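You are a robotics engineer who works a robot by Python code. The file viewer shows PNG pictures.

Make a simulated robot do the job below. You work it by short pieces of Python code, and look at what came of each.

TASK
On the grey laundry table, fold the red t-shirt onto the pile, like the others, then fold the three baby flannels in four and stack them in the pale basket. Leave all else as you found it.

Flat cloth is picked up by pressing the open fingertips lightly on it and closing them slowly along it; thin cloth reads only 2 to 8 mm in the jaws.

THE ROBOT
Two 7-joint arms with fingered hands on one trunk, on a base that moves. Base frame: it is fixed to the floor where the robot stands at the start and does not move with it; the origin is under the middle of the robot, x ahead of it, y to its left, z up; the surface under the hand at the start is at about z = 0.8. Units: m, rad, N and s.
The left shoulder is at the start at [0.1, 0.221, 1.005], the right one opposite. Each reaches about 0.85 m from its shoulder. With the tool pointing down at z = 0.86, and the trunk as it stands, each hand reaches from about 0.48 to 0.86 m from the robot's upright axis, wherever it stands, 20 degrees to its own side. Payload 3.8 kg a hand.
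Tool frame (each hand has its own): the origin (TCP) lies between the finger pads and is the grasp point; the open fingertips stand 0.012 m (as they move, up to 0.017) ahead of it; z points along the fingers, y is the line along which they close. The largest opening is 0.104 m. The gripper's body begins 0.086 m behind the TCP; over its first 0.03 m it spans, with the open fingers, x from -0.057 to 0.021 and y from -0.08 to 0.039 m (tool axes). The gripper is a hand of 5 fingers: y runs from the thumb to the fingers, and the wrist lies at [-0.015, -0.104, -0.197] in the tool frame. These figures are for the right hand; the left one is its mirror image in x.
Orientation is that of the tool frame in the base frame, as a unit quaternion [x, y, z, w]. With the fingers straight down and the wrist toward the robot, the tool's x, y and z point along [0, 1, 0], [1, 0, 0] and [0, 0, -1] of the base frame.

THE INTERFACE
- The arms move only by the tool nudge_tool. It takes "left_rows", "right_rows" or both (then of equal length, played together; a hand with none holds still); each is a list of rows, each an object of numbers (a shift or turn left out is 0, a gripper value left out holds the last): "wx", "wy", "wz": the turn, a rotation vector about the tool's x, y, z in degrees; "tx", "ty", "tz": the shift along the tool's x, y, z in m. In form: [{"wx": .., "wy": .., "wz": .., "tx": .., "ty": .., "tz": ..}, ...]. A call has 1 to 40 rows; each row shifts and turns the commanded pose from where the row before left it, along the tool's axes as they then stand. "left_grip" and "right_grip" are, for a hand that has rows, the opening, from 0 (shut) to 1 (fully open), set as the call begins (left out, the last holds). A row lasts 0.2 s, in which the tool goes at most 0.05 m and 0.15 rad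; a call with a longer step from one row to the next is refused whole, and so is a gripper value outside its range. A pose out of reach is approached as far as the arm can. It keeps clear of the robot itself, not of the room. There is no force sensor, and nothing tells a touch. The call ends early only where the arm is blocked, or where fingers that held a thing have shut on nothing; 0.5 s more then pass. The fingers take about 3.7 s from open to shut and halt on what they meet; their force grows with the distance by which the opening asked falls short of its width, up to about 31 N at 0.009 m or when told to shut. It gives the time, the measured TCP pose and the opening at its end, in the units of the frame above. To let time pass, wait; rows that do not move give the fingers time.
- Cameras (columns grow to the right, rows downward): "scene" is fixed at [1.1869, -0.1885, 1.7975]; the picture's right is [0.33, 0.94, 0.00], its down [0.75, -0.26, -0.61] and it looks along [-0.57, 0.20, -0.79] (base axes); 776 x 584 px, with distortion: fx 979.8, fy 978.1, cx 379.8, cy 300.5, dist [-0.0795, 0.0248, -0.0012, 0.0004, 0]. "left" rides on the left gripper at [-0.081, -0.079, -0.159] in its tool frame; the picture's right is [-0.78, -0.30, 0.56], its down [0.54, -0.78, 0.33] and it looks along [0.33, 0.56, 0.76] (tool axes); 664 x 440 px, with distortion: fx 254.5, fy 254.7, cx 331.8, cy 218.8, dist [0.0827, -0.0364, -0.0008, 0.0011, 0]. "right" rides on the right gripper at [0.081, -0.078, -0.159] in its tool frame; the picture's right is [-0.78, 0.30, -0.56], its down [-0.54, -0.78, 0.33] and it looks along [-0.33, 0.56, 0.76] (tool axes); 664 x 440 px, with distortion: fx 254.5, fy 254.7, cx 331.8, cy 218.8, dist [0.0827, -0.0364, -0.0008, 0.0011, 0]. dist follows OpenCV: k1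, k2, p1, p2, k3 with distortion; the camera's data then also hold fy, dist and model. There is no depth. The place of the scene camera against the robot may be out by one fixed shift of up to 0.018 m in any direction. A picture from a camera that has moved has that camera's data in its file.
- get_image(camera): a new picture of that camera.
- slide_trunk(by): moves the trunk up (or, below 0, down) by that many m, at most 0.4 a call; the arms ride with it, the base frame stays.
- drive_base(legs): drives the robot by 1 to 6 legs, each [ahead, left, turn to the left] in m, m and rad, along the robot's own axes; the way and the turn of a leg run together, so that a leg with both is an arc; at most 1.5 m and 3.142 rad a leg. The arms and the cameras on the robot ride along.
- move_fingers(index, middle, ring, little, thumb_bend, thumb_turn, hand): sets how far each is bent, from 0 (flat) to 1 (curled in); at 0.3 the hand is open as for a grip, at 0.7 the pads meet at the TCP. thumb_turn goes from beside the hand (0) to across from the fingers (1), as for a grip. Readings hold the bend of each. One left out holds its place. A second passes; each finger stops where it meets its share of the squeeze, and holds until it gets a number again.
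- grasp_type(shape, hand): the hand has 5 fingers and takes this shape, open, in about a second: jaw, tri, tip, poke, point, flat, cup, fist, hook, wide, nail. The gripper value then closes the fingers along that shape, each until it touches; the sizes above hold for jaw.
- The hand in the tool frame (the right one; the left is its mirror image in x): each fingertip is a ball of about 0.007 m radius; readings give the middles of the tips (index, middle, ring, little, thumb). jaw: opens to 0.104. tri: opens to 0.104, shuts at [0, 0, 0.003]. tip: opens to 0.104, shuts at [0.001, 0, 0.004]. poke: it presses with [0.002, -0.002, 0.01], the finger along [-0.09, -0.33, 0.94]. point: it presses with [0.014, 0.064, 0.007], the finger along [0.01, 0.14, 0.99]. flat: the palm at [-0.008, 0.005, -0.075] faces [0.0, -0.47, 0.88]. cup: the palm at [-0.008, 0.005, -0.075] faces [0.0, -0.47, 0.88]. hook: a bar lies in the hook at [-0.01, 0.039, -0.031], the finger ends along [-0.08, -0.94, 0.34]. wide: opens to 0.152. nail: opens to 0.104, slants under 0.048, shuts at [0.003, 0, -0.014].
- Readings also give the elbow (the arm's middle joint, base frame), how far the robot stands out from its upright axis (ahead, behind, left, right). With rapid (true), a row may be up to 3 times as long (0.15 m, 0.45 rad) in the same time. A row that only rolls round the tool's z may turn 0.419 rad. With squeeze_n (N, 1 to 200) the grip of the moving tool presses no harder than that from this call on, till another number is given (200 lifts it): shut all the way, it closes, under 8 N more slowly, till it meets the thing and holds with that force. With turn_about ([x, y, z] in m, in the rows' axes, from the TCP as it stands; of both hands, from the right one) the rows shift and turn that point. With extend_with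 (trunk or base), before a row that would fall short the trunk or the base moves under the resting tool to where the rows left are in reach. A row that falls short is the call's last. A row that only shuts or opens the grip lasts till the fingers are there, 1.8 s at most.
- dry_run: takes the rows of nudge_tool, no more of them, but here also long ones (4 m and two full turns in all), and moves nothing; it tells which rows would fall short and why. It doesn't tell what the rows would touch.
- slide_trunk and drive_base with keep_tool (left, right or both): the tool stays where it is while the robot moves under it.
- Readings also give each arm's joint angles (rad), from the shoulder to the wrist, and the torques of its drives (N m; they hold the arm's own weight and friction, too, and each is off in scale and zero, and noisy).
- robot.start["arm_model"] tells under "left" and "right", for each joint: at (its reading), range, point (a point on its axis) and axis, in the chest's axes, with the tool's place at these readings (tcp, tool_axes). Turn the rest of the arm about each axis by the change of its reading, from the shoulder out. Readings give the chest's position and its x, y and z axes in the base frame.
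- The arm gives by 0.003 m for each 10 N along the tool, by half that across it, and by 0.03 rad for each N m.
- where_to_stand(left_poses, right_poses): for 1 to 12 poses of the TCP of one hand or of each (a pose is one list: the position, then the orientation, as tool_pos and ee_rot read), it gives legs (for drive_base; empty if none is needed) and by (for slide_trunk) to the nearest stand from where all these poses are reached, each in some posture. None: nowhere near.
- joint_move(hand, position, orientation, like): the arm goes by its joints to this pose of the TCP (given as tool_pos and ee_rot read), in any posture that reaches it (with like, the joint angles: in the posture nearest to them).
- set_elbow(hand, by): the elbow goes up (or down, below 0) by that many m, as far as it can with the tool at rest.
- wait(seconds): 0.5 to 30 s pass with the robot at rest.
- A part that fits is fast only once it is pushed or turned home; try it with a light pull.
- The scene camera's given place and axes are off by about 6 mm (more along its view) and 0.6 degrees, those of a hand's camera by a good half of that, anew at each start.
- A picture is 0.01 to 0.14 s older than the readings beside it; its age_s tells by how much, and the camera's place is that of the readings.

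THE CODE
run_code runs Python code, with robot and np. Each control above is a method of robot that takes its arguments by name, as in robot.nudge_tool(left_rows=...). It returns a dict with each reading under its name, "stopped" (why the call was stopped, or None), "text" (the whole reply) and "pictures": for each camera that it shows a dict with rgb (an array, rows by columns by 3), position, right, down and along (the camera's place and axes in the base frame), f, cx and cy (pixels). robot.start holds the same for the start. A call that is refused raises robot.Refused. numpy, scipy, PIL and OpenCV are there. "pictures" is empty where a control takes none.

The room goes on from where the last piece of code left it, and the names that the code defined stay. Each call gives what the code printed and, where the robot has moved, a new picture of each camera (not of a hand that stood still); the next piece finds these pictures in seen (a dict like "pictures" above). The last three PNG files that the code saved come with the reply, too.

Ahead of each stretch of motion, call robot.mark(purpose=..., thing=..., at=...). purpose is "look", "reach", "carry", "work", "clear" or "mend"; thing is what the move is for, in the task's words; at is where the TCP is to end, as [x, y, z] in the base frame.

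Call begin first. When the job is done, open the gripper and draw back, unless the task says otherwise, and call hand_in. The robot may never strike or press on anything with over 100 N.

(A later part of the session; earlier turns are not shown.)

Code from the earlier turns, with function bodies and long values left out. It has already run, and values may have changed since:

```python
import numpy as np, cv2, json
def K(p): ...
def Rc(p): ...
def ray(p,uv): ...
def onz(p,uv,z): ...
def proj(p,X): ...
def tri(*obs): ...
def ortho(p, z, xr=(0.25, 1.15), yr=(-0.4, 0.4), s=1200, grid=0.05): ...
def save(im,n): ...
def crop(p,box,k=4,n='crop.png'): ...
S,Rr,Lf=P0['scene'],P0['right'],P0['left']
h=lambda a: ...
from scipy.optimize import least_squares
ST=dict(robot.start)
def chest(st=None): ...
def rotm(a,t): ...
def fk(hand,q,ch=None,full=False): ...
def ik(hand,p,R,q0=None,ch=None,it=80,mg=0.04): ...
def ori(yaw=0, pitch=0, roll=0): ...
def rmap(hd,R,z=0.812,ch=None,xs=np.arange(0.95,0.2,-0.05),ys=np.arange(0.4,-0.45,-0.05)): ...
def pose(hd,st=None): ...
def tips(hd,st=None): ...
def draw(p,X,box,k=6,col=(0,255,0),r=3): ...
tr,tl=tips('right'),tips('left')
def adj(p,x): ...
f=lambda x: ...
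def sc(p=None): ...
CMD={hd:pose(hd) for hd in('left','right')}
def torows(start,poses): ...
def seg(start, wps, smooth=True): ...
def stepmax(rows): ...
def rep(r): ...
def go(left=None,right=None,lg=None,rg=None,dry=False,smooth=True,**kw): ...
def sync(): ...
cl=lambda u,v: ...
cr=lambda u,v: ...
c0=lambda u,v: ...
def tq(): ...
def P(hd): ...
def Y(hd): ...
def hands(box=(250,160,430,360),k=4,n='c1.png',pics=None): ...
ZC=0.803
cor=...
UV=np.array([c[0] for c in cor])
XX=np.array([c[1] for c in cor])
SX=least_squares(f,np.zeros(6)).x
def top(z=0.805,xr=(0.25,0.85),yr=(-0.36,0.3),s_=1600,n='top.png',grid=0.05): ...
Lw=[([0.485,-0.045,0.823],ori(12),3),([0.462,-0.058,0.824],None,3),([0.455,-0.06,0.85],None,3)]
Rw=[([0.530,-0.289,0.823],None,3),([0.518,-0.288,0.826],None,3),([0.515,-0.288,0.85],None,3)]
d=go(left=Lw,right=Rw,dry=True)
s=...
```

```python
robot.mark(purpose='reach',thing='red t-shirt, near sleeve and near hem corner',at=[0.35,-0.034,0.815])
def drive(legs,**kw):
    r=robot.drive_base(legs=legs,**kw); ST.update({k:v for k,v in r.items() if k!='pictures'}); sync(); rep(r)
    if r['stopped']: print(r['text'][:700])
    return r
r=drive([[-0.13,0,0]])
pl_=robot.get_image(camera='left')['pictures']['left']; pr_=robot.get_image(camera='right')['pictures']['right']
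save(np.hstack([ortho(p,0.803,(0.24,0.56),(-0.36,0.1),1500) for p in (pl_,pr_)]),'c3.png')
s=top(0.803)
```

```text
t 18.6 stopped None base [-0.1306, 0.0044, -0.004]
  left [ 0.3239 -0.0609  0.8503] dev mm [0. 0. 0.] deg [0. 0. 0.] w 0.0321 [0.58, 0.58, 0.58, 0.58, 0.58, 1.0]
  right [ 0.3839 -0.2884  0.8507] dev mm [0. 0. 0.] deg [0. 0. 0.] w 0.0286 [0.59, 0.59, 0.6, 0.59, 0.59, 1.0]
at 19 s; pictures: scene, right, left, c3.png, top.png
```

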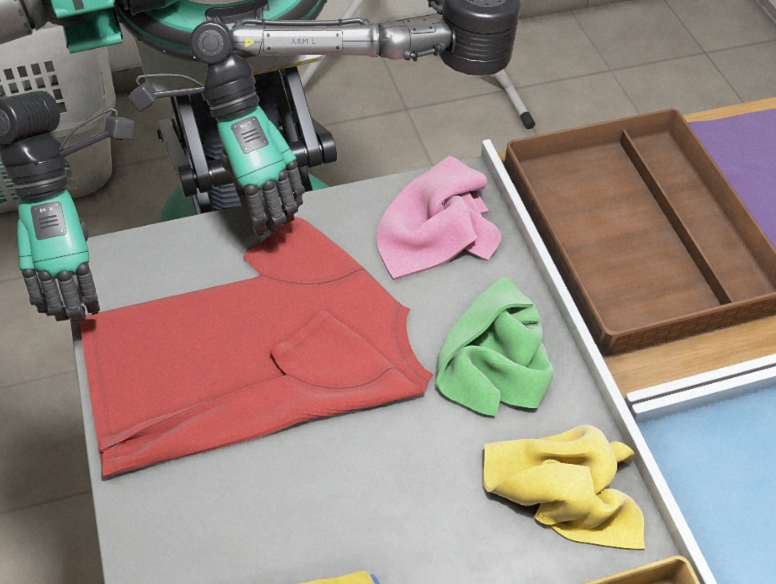

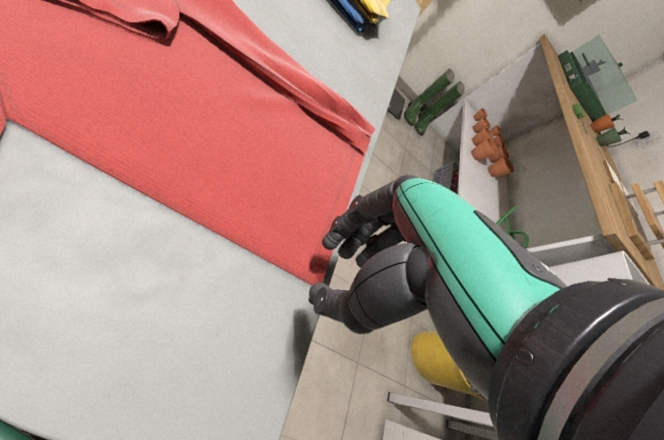

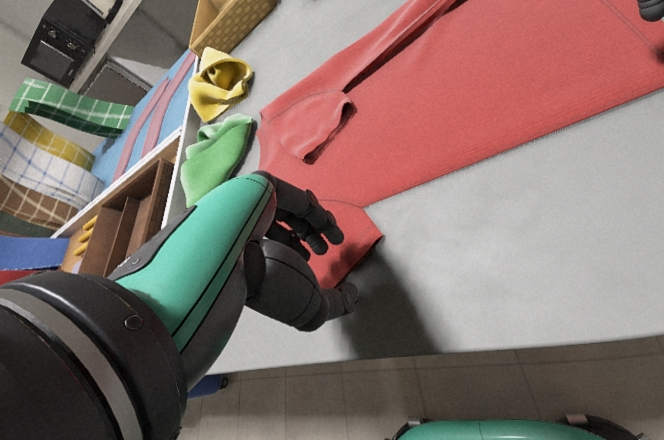

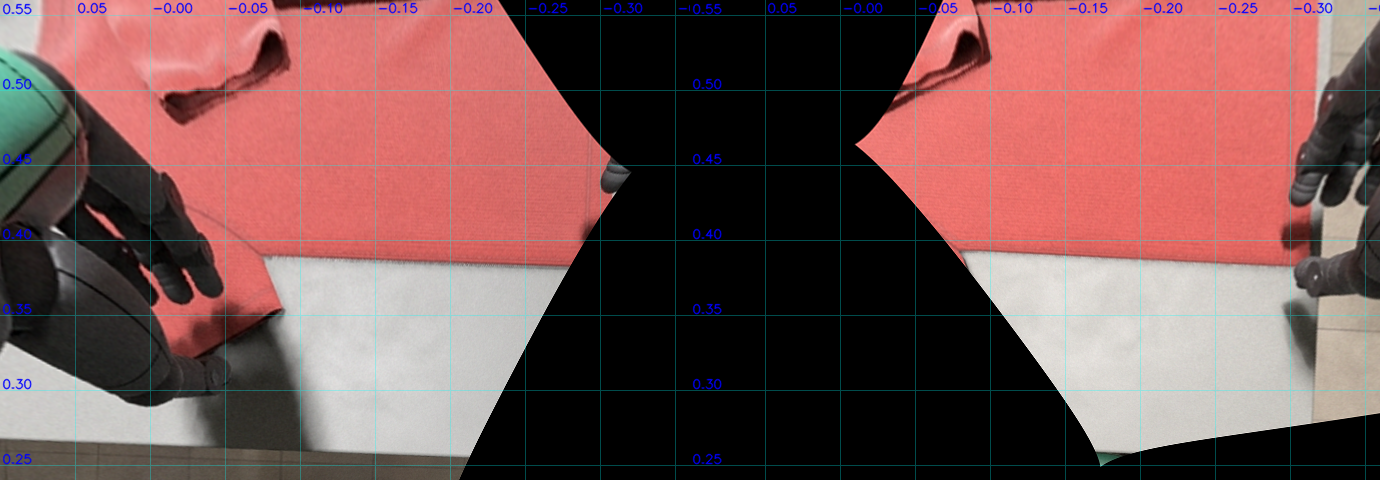

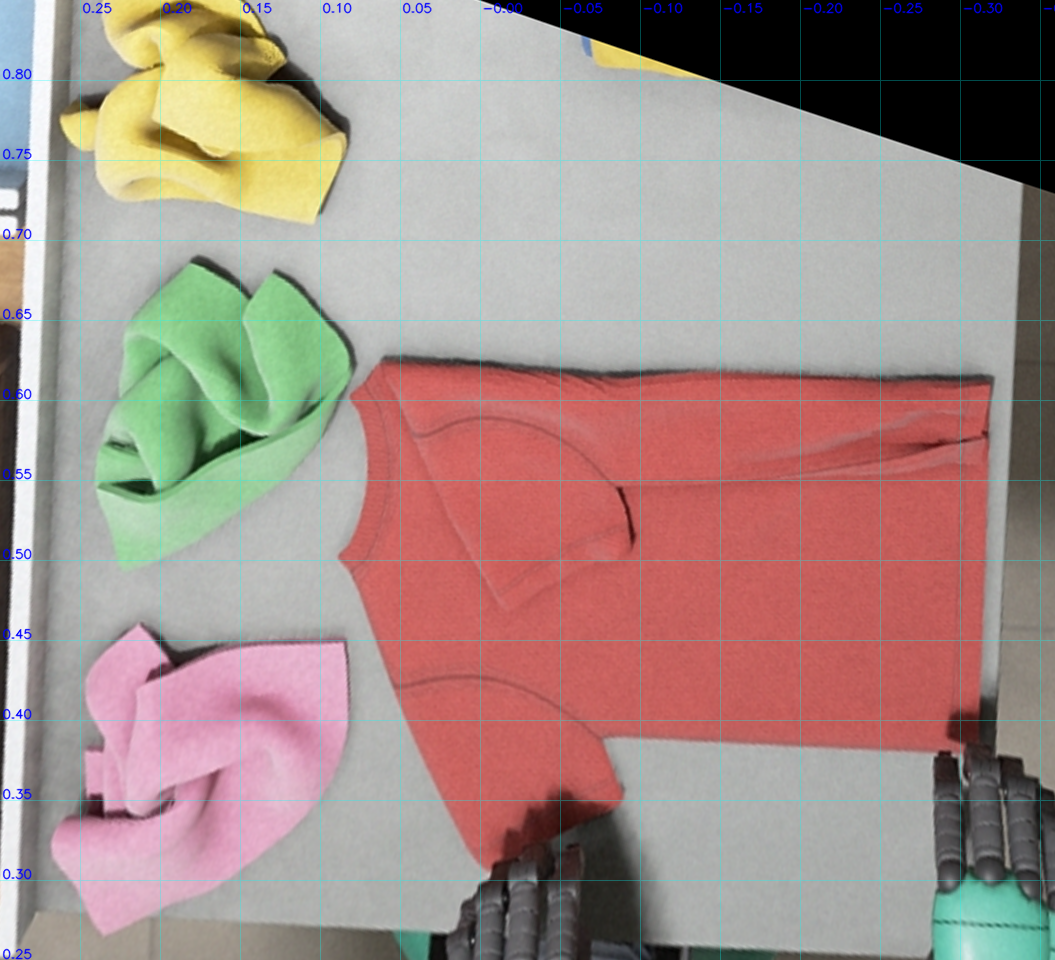

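```python
r=go(left=[([0.349,-0.039,0.835],ori(18),3),([0.354,-0.035,0.819],None,2),([0.354,-0.035,0.812],None,2)],
     right=[([0.403,-0.289,0.835],ori(-3),3),([0.4063,-0.289,0.820],None,2),([0.4063,-0.289,0.8135],None,2)]); tq()
hands(n='c2.png')
def pinch(hds,side,frac=0.75,n=10,dz=0.0):
    a={}
    for hd,sd in zip(hds,side):
        w=ST[hd+'_gripper_width']; k=max(2,int(round(w/0.028/0.2)))
        p=P(hd)+sd*frac*w/2*Y(hd); p[2]+=dz
        a[hd]=[(p,None,k),(p,None,3)]; a[hd[0]+'g']=0
    return go(**a,smooth=False)
dev=[pose(hd)[0][2]-CMD[hd][0][2] for hd in('left','right')]
if min(dev)>0.0012:
    r=pinch(['left','right'],[1,1]); tq(); hands()
```

```text
t 20.3 stopped None base [-0.1261, 0.0004, -0.003]
  left [ 0.3558 -0.0352  0.816 ] dev mm [ 1.8 -0.2  4. ] deg [-0.1 -0.3  0.1] w 0.0324 [0.58, 0.58, 0.58, 0.58, 0.57, 1.0]
  right [ 0.4082 -0.2892  0.8166] dev mm [ 1.9 -0.2  3.1] deg [-0.  -0.5 -0.1] w 0.0281 [0.59, 0.59, 0.6, 0.59, 0.59, 1.0]
    left [9.97, -0.13, 3.9, -0.21, 0.37, 0.0, -0.08] tipz [0.8056 0.8049 0.8091 0.821  0.8051]
    right [6.28, 4.53, 3.94, 0.98, 0.29, -0.2, -0.05] tipz [0.806  0.8055 0.8088 0.8222 0.8067]
t 22.7 stopped None base [-0.1262, 0.0004, -0.003]
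  left [ 0.3663 -0.0321  0.8161] dev mm [ 0.7 -0.9  4.1] deg [-0.3 -0.2 -0. ] w 0.0 [0.7, 0.71, 0.72, 0.72, 0.7, 1.0]
  right [ 0.4175 -0.2895  0.8171] dev mm [0.7 0.1 3.6] deg [ 0.1 -0.2  0. ] w 0.0 [0.69, 0.71, 0.72, 0.72, 0.7, 1.0]
    left [10.71, 1.01, 3.79, -0.29, -0.28, -0.32, -0.03] tipz [0.8057 0.8061 0.8086 0.8205 0.806 ]
    right [7.01, 5.22, 4.81, -0.39, -0.35, -0.01, -0.17] tipz [0.805  0.8067 0.8098 0.8219 0.8067]
at 23 s; pictures: scene, right, left, c2.png, c1.png
```

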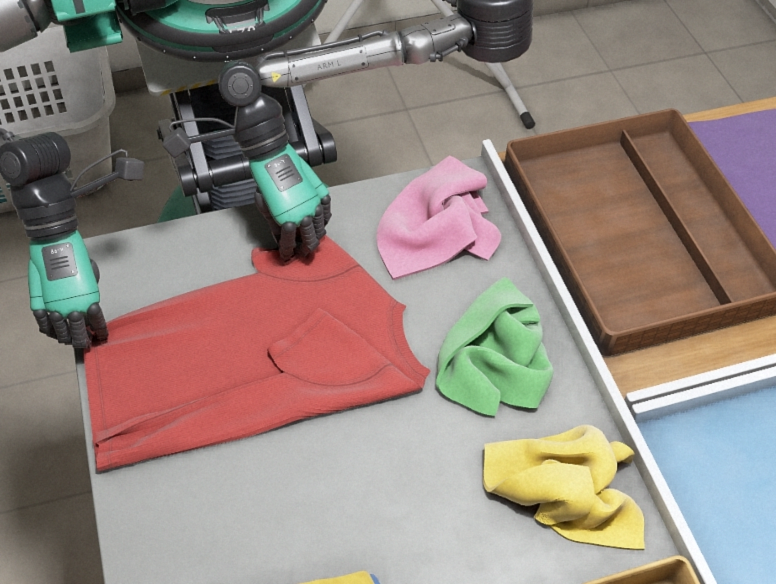

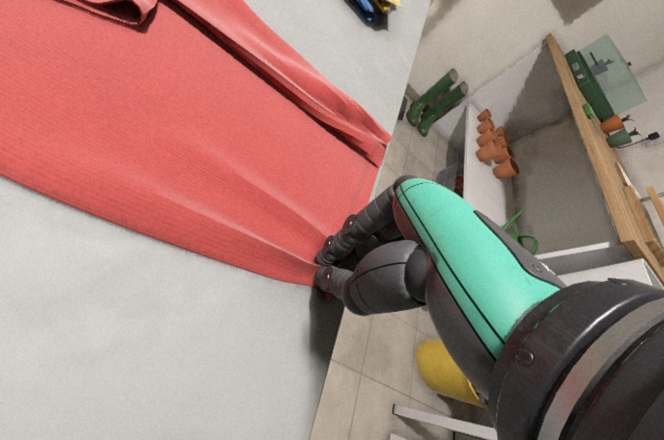

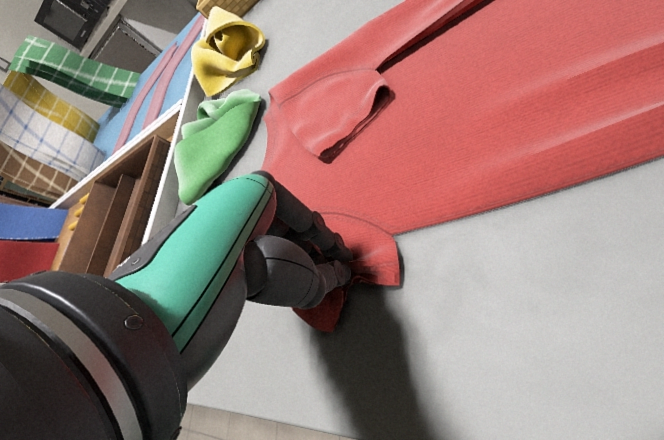

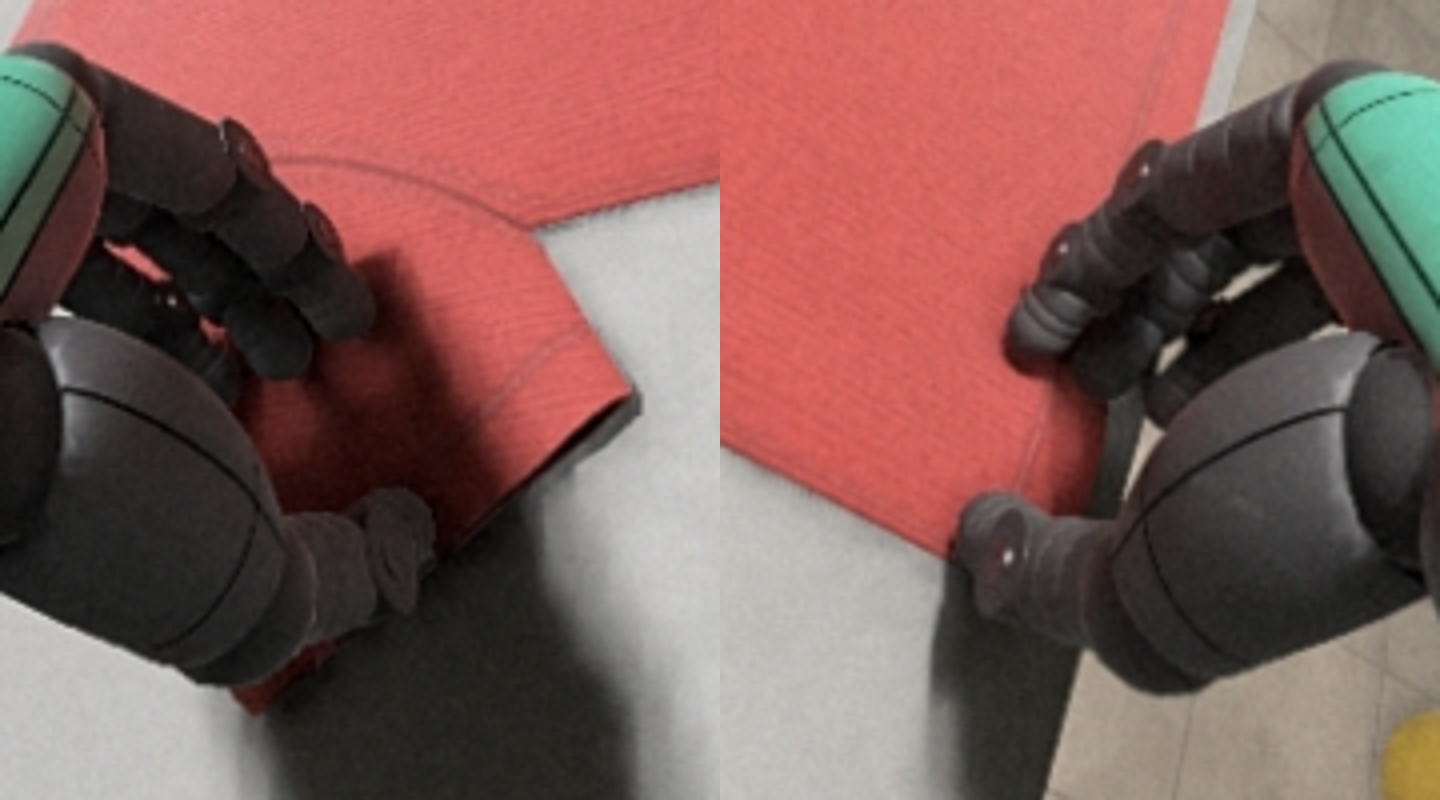

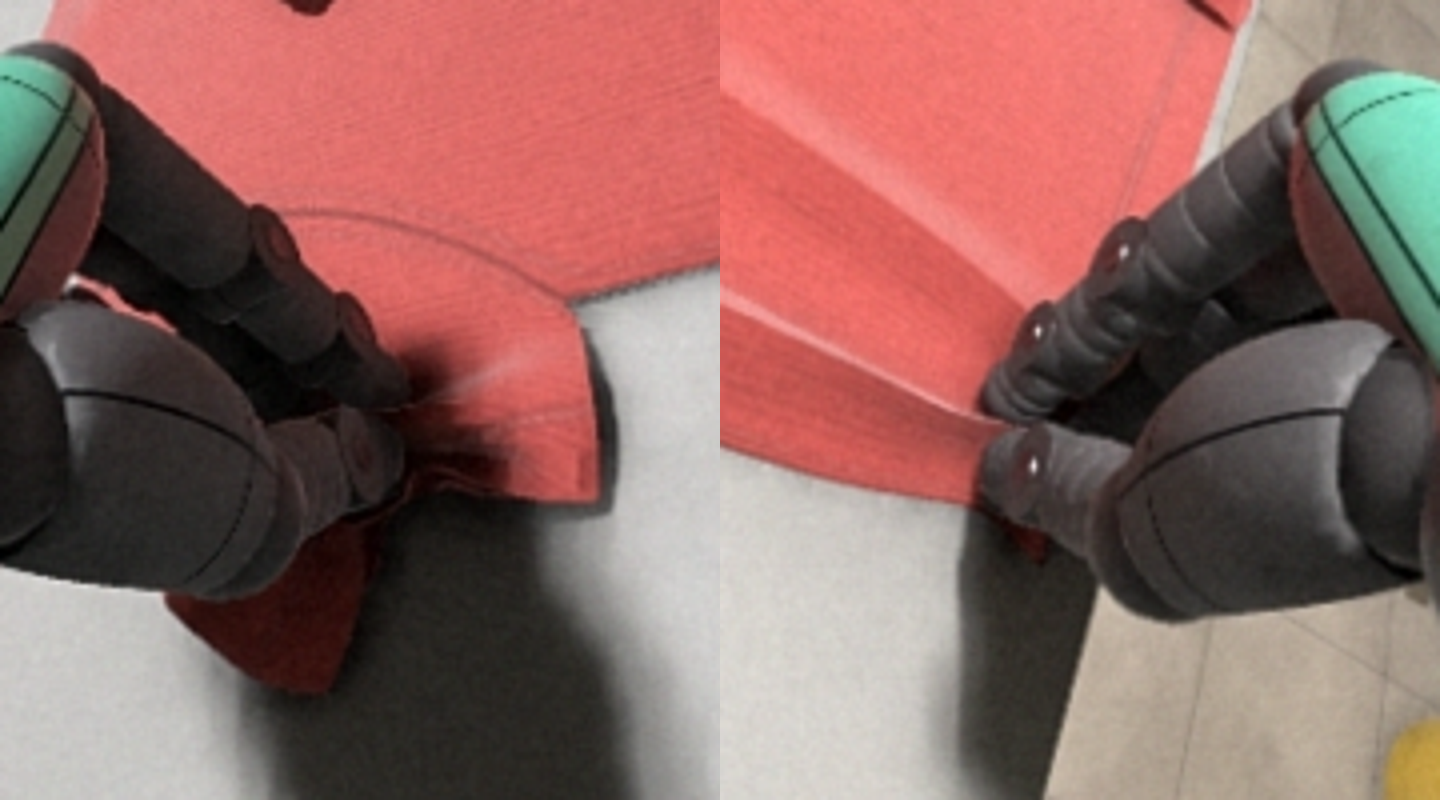

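```python
s=top(0.804)
```

```text
at 23 s; pictures: top.png
```

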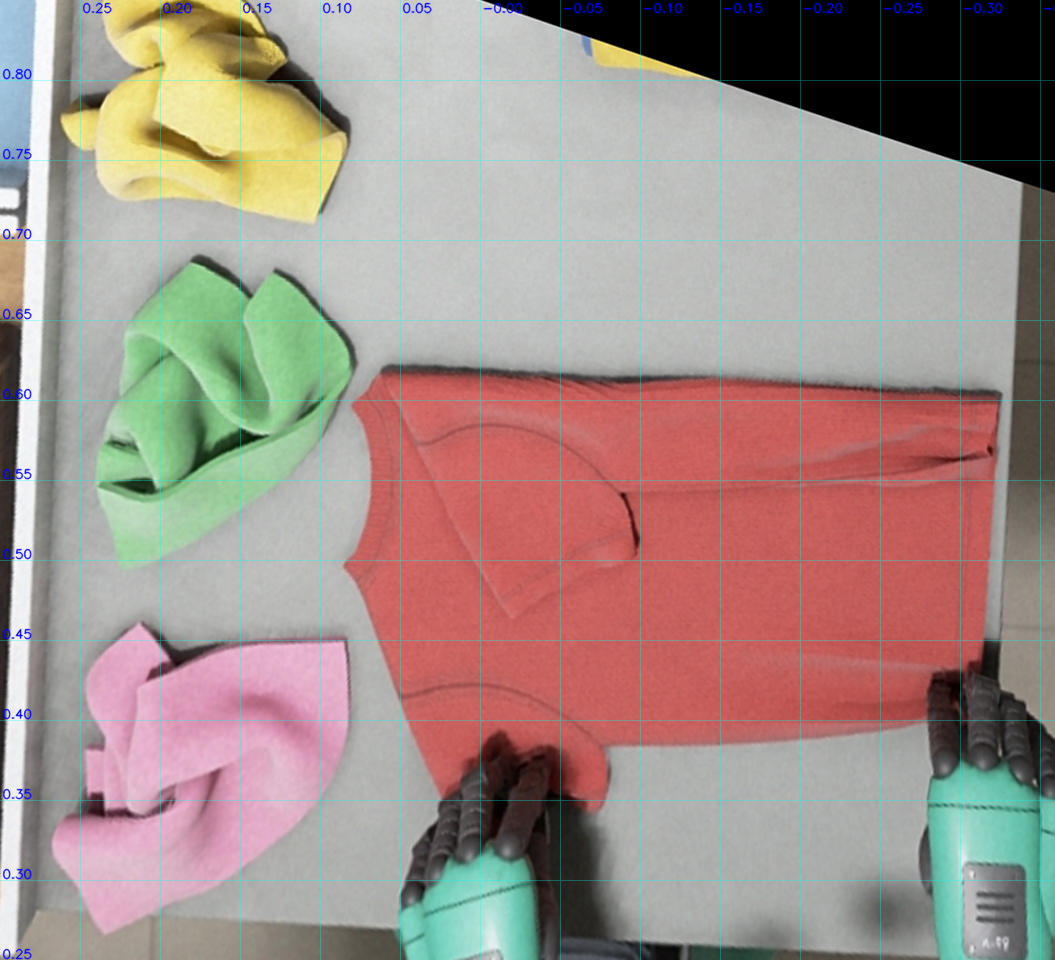

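```python
robot.mark(purpose='work',thing='red t-shirt, fold the near side in',at=[0.524,-0.04,0.83])
r=go(left=[([0.380,-0.033,0.85],ori(15),3),([0.412,-0.034,0.877],ori(10),3),([0.447,-0.036,0.886],ori(4),3),([0.482,-0.038,0.874],ori(-3),3),([0.510,-0.039,0.85],ori(-9),3),([0.523,-0.040,0.831],ori(-12),3)],
     right=[([0.421,-0.289,0.829],None,3),([0.431,-0.289,0.838],None,3),([0.443,-0.289,0.842],None,3),([0.455,-0.290,0.839],None,3),([0.466,-0.290,0.832],None,3),([0.473,-0.290,0.825],None,3)])
s=top(0.805); crop(s,(50,220,450,480),4,'c2.png'); hands()
```

```text
t 27.4 stopped None base [-0.1261, 0.0004, -0.003]
  left [ 0.5248 -0.0401  0.8305] dev mm [ 1.8 -0.1 -0.5] deg [ 0.2 -0.  -0.2] w 0.0 [0.68, 0.71, 0.72, 0.72, 0.7, 1.0]
  right [ 0.4751 -0.2901  0.8251] dev mm [ 2.1 -0.1  0.1] deg [0.  0.2 0. ] w 0.0 [0.66, 0.72, 0.72, 0.72, 0.73, 1.0]
at 27 s; pictures: scene, right, left, top.png, c2.png, c1.png
```

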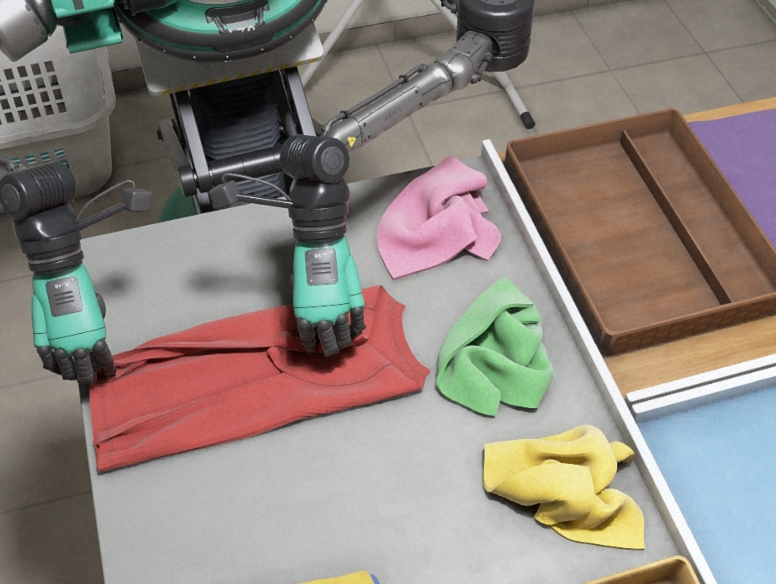

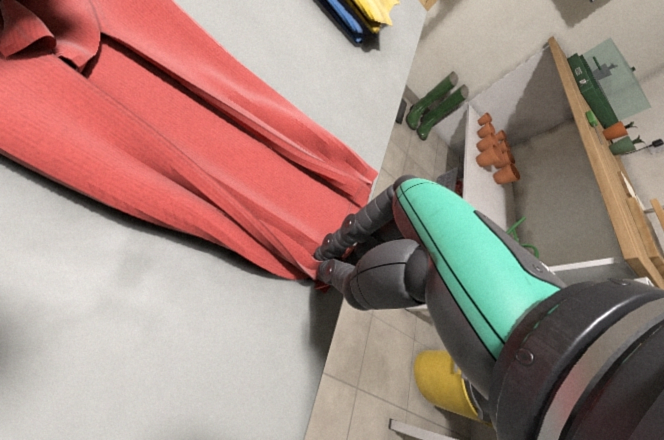

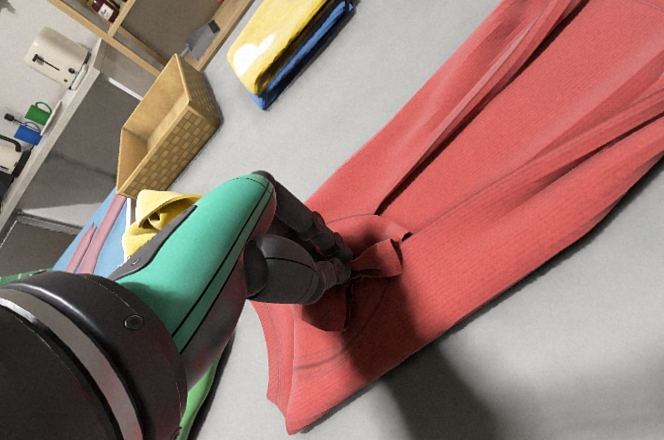

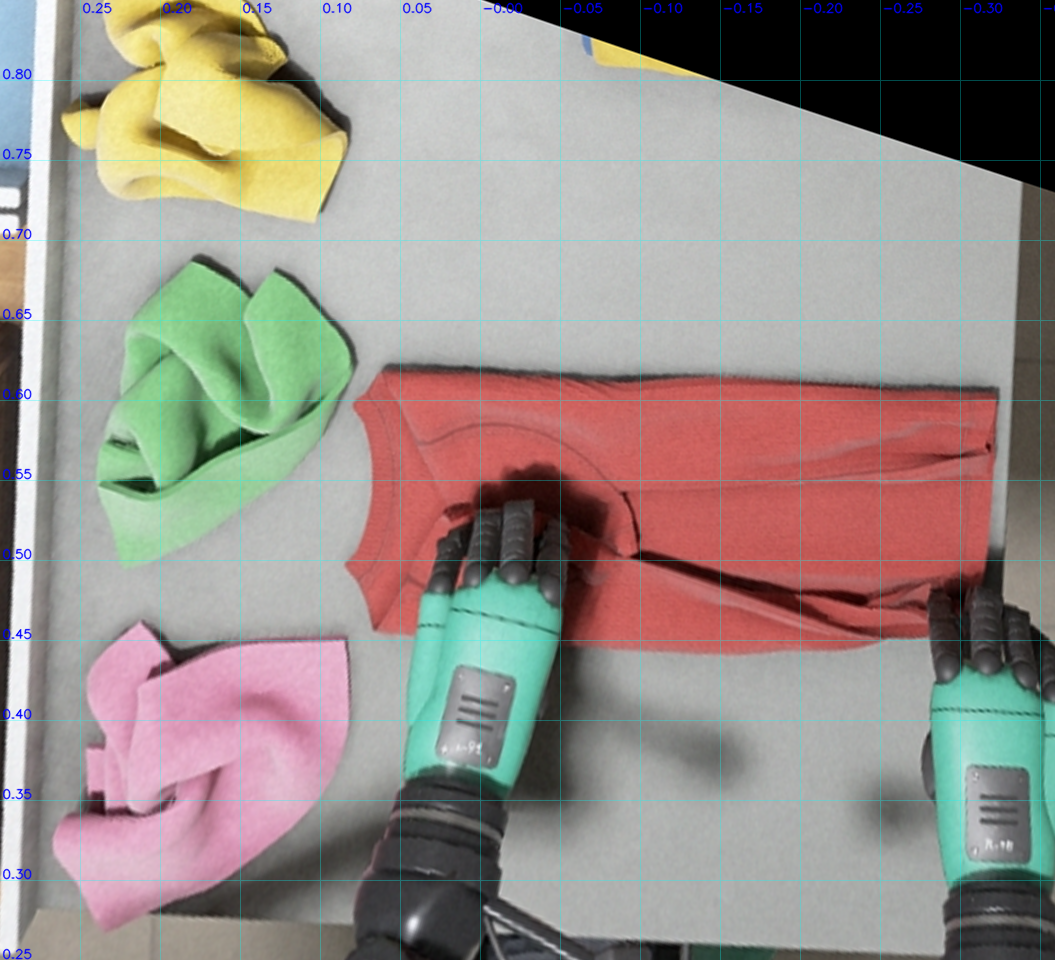

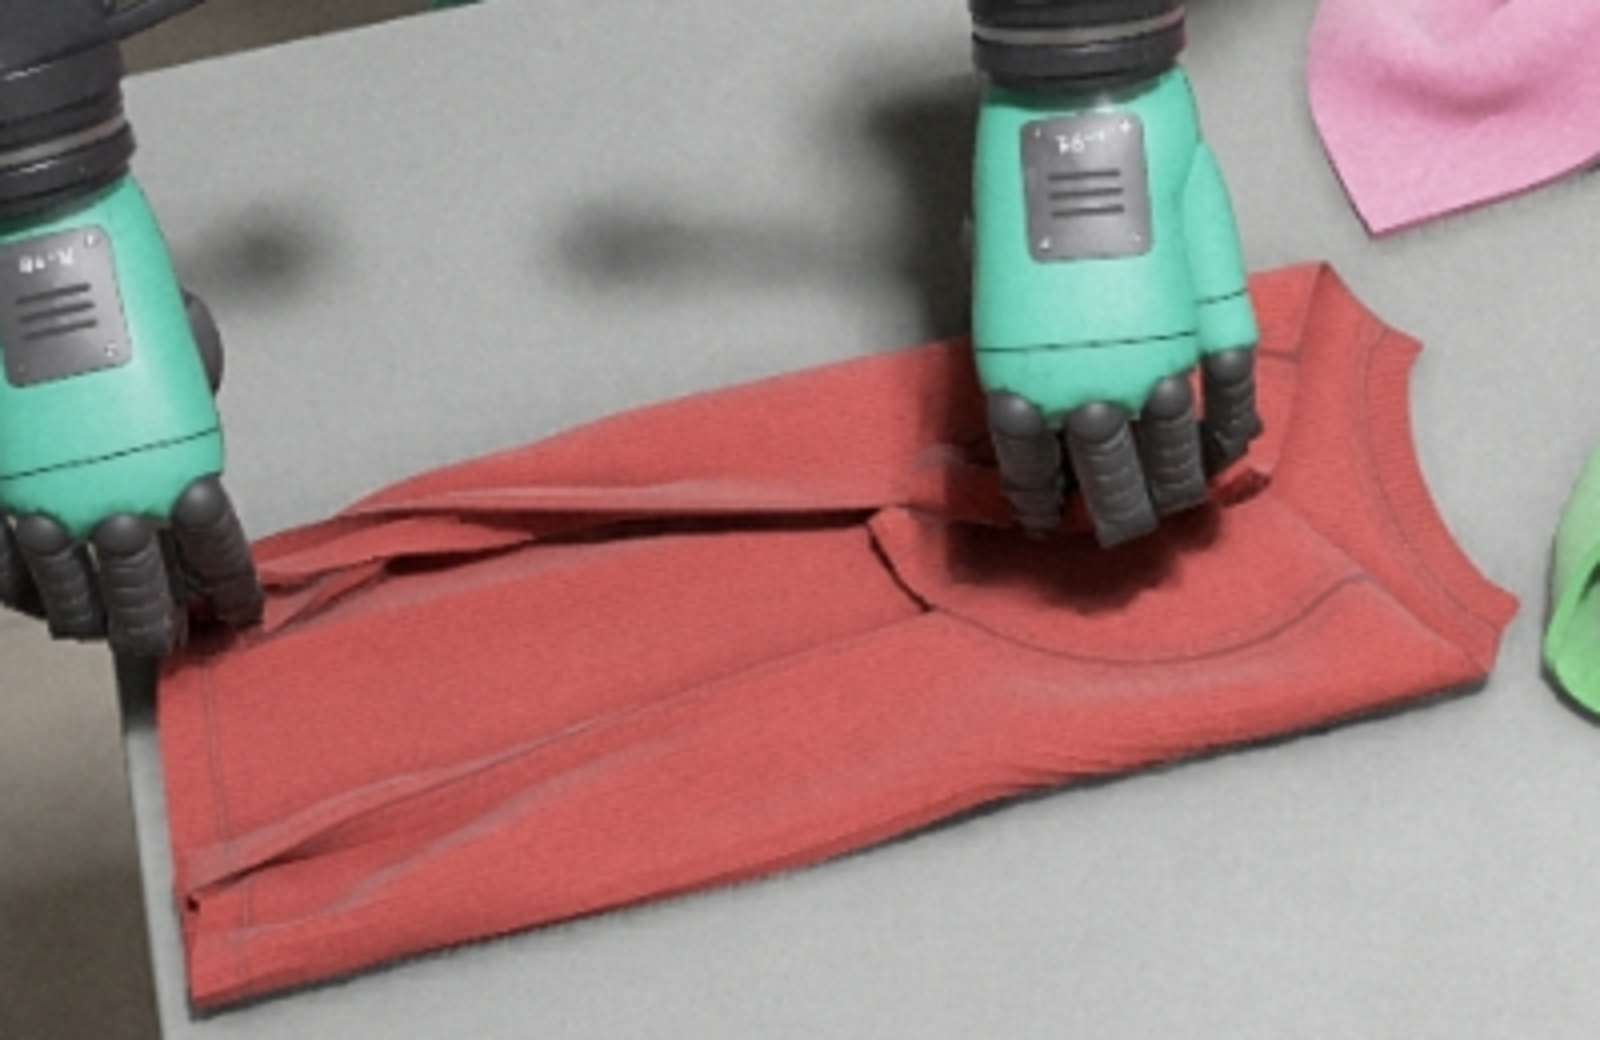

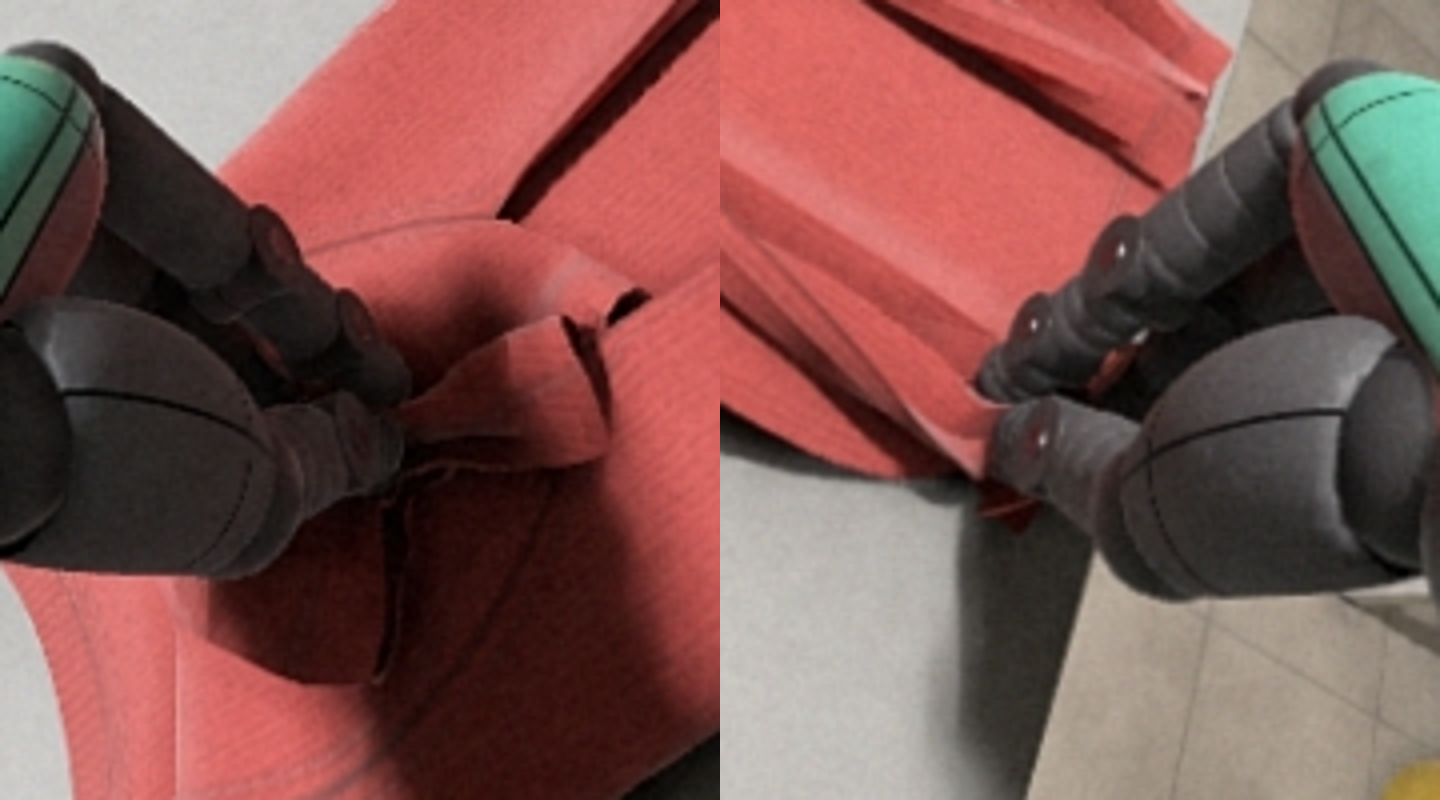

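```python
robot.mark(purpose='clear',thing='red t-shirt, near flap',at=[0.61,-0.052,0.83])
r=go(left=[([0.545,-0.042,0.829],None,4),([0.585,-0.047,0.827],None,5)],right=[([0.491,-0.291,0.825],None,4),([0.518,-0.292,0.824],None,5)],lg=0.25,rg=0.25,smooth=False)
s=top(0.805); crop(s,(50,220,450,480),4,'c2.png'); hands(box=(230,160,450,360))
```

```text
t 30.3 stopped None base [-0.1261, 0.0004, -0.003]
  left [ 0.5864 -0.0463  0.8263] dev mm [ 1.4  0.7 -0.7] deg [ 0.1  0.1 -0.2] w 0.0278 [0.6, 0.6, 0.6, 0.6, 0.59, 1.0]
  right [ 0.5189 -0.2929  0.8235] dev mm [ 0.9 -0.9 -0.5] deg [0.  0.2 0. ] w 0.0266 [0.6, 0.6, 0.6, 0.6, 0.6, 1.0]
at 30 s; pictures: scene, right, left, top.png, c2.png, c1.png
```

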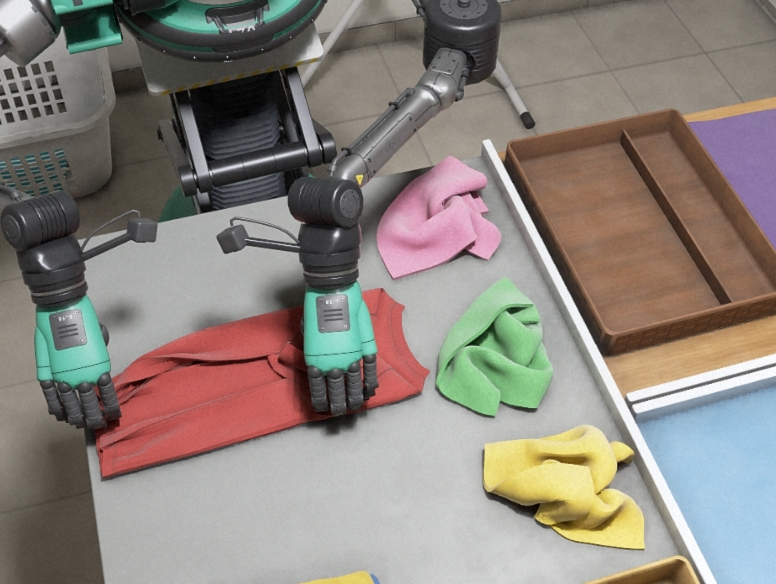

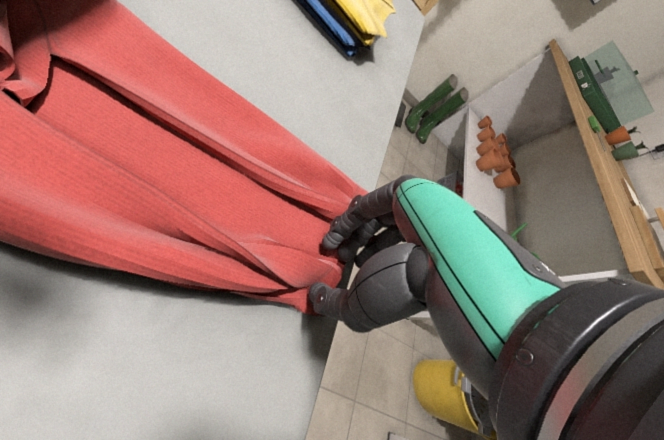

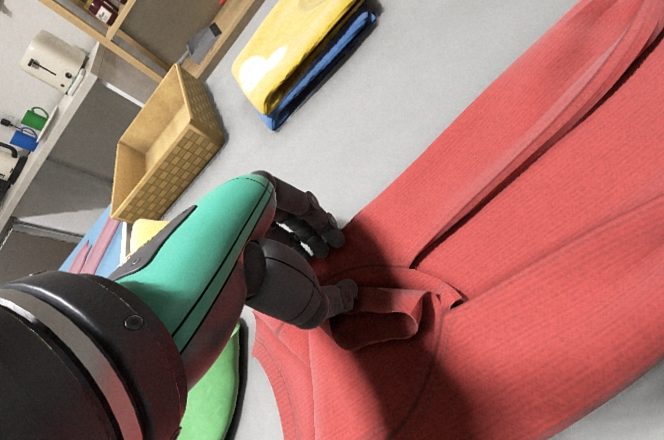

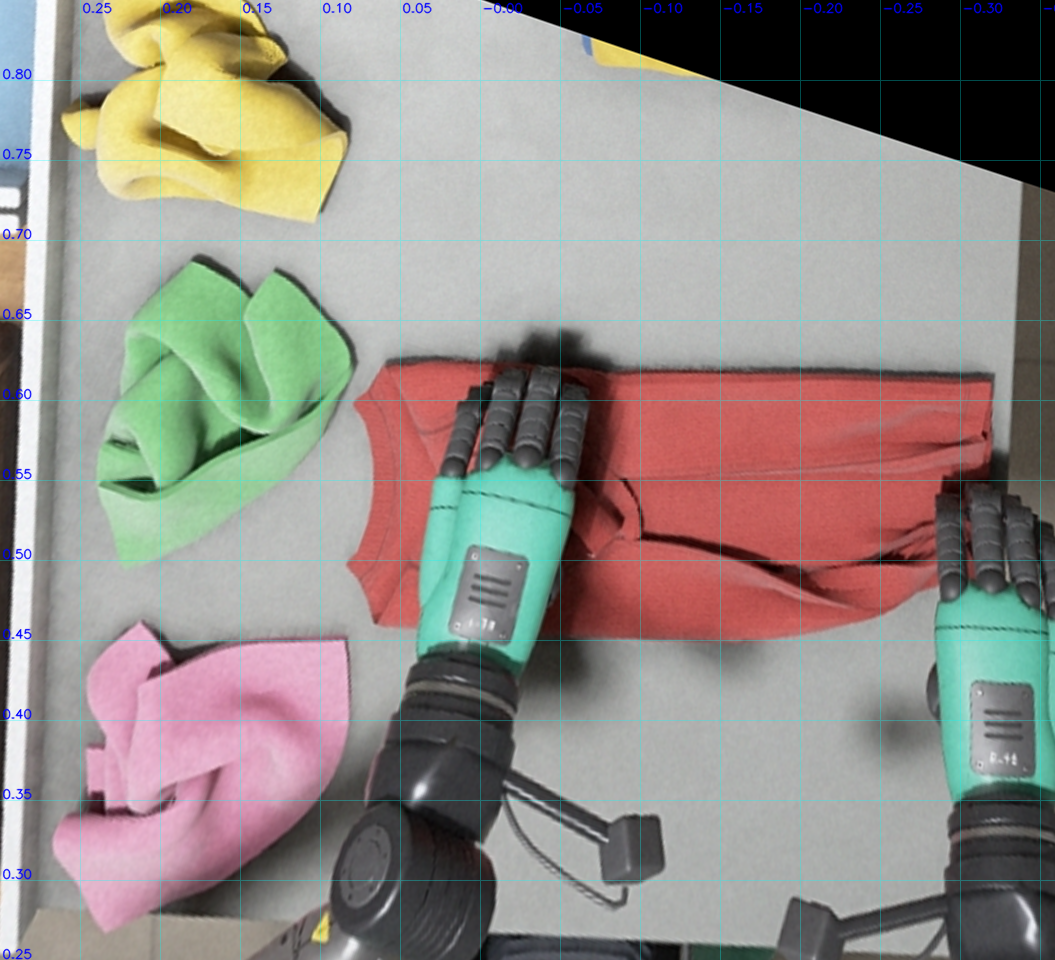

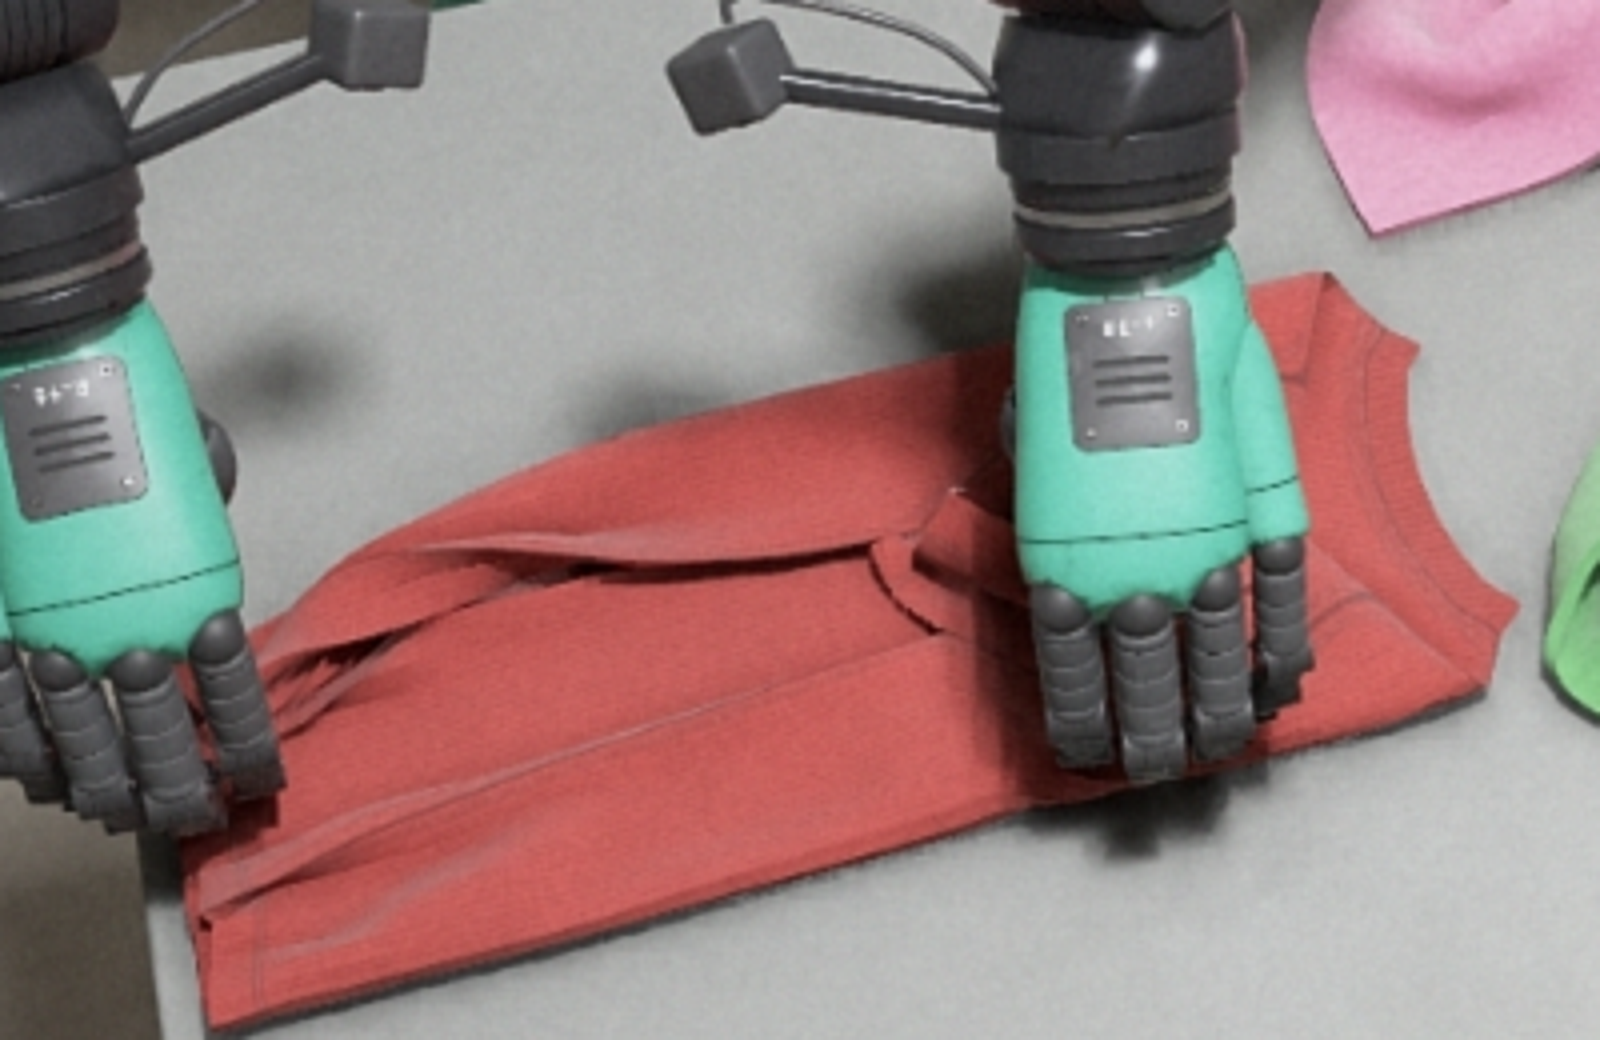

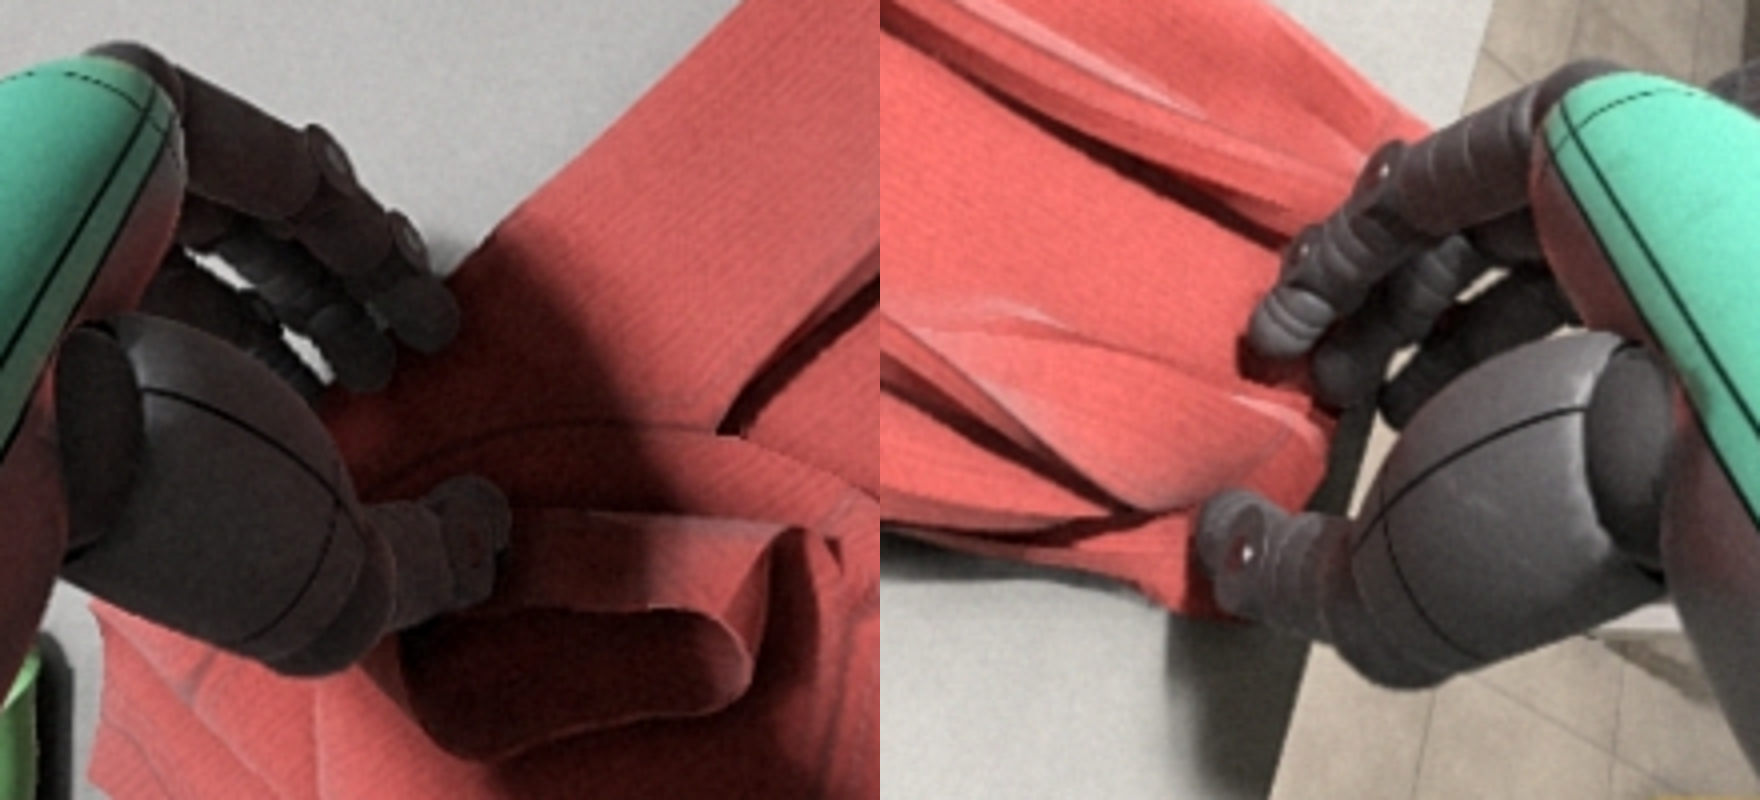

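```python
robot.mark(purpose='mend',thing='red t-shirt, near cuff and near hem corner',at=[0.48,-0.02,0.86])
r=go(left=[([0.588,-0.047,0.862],None,3),([0.54,-0.035,0.875],ori(-18),3),([0.475,-0.018,0.862],ori(-22),3)],
     right=[([0.518,-0.292,0.855],None,3),([0.49,-0.292,0.866],None,3),([0.455,-0.292,0.862],None,3)],rg=0.016/0.104)
s=top(0.805); crop(s,(50,240,450,490),4,'c2.png'); hands(box=(210,140,450,360))
```

```text
t 33.3 stopped None base [-0.1261, 0.0004, -0.003]
  left [ 0.4757 -0.0168  0.862 ] dev mm [0.7 1.2 0. ] deg [ 0.1  0.1 -0. ] w 0.0278 [0.6, 0.6, 0.6, 0.6, 0.59, 1.0]
  right [ 0.4562 -0.2924  0.8616] dev mm [ 1.2 -0.4 -0.4] deg [0.1 0.1 0.1] w 0.0166 [0.64, 0.64, 0.63, 0.63, 0.64, 1.0]
at 33 s; pictures: scene, right, left, top.png, c2.png, c1.png
```

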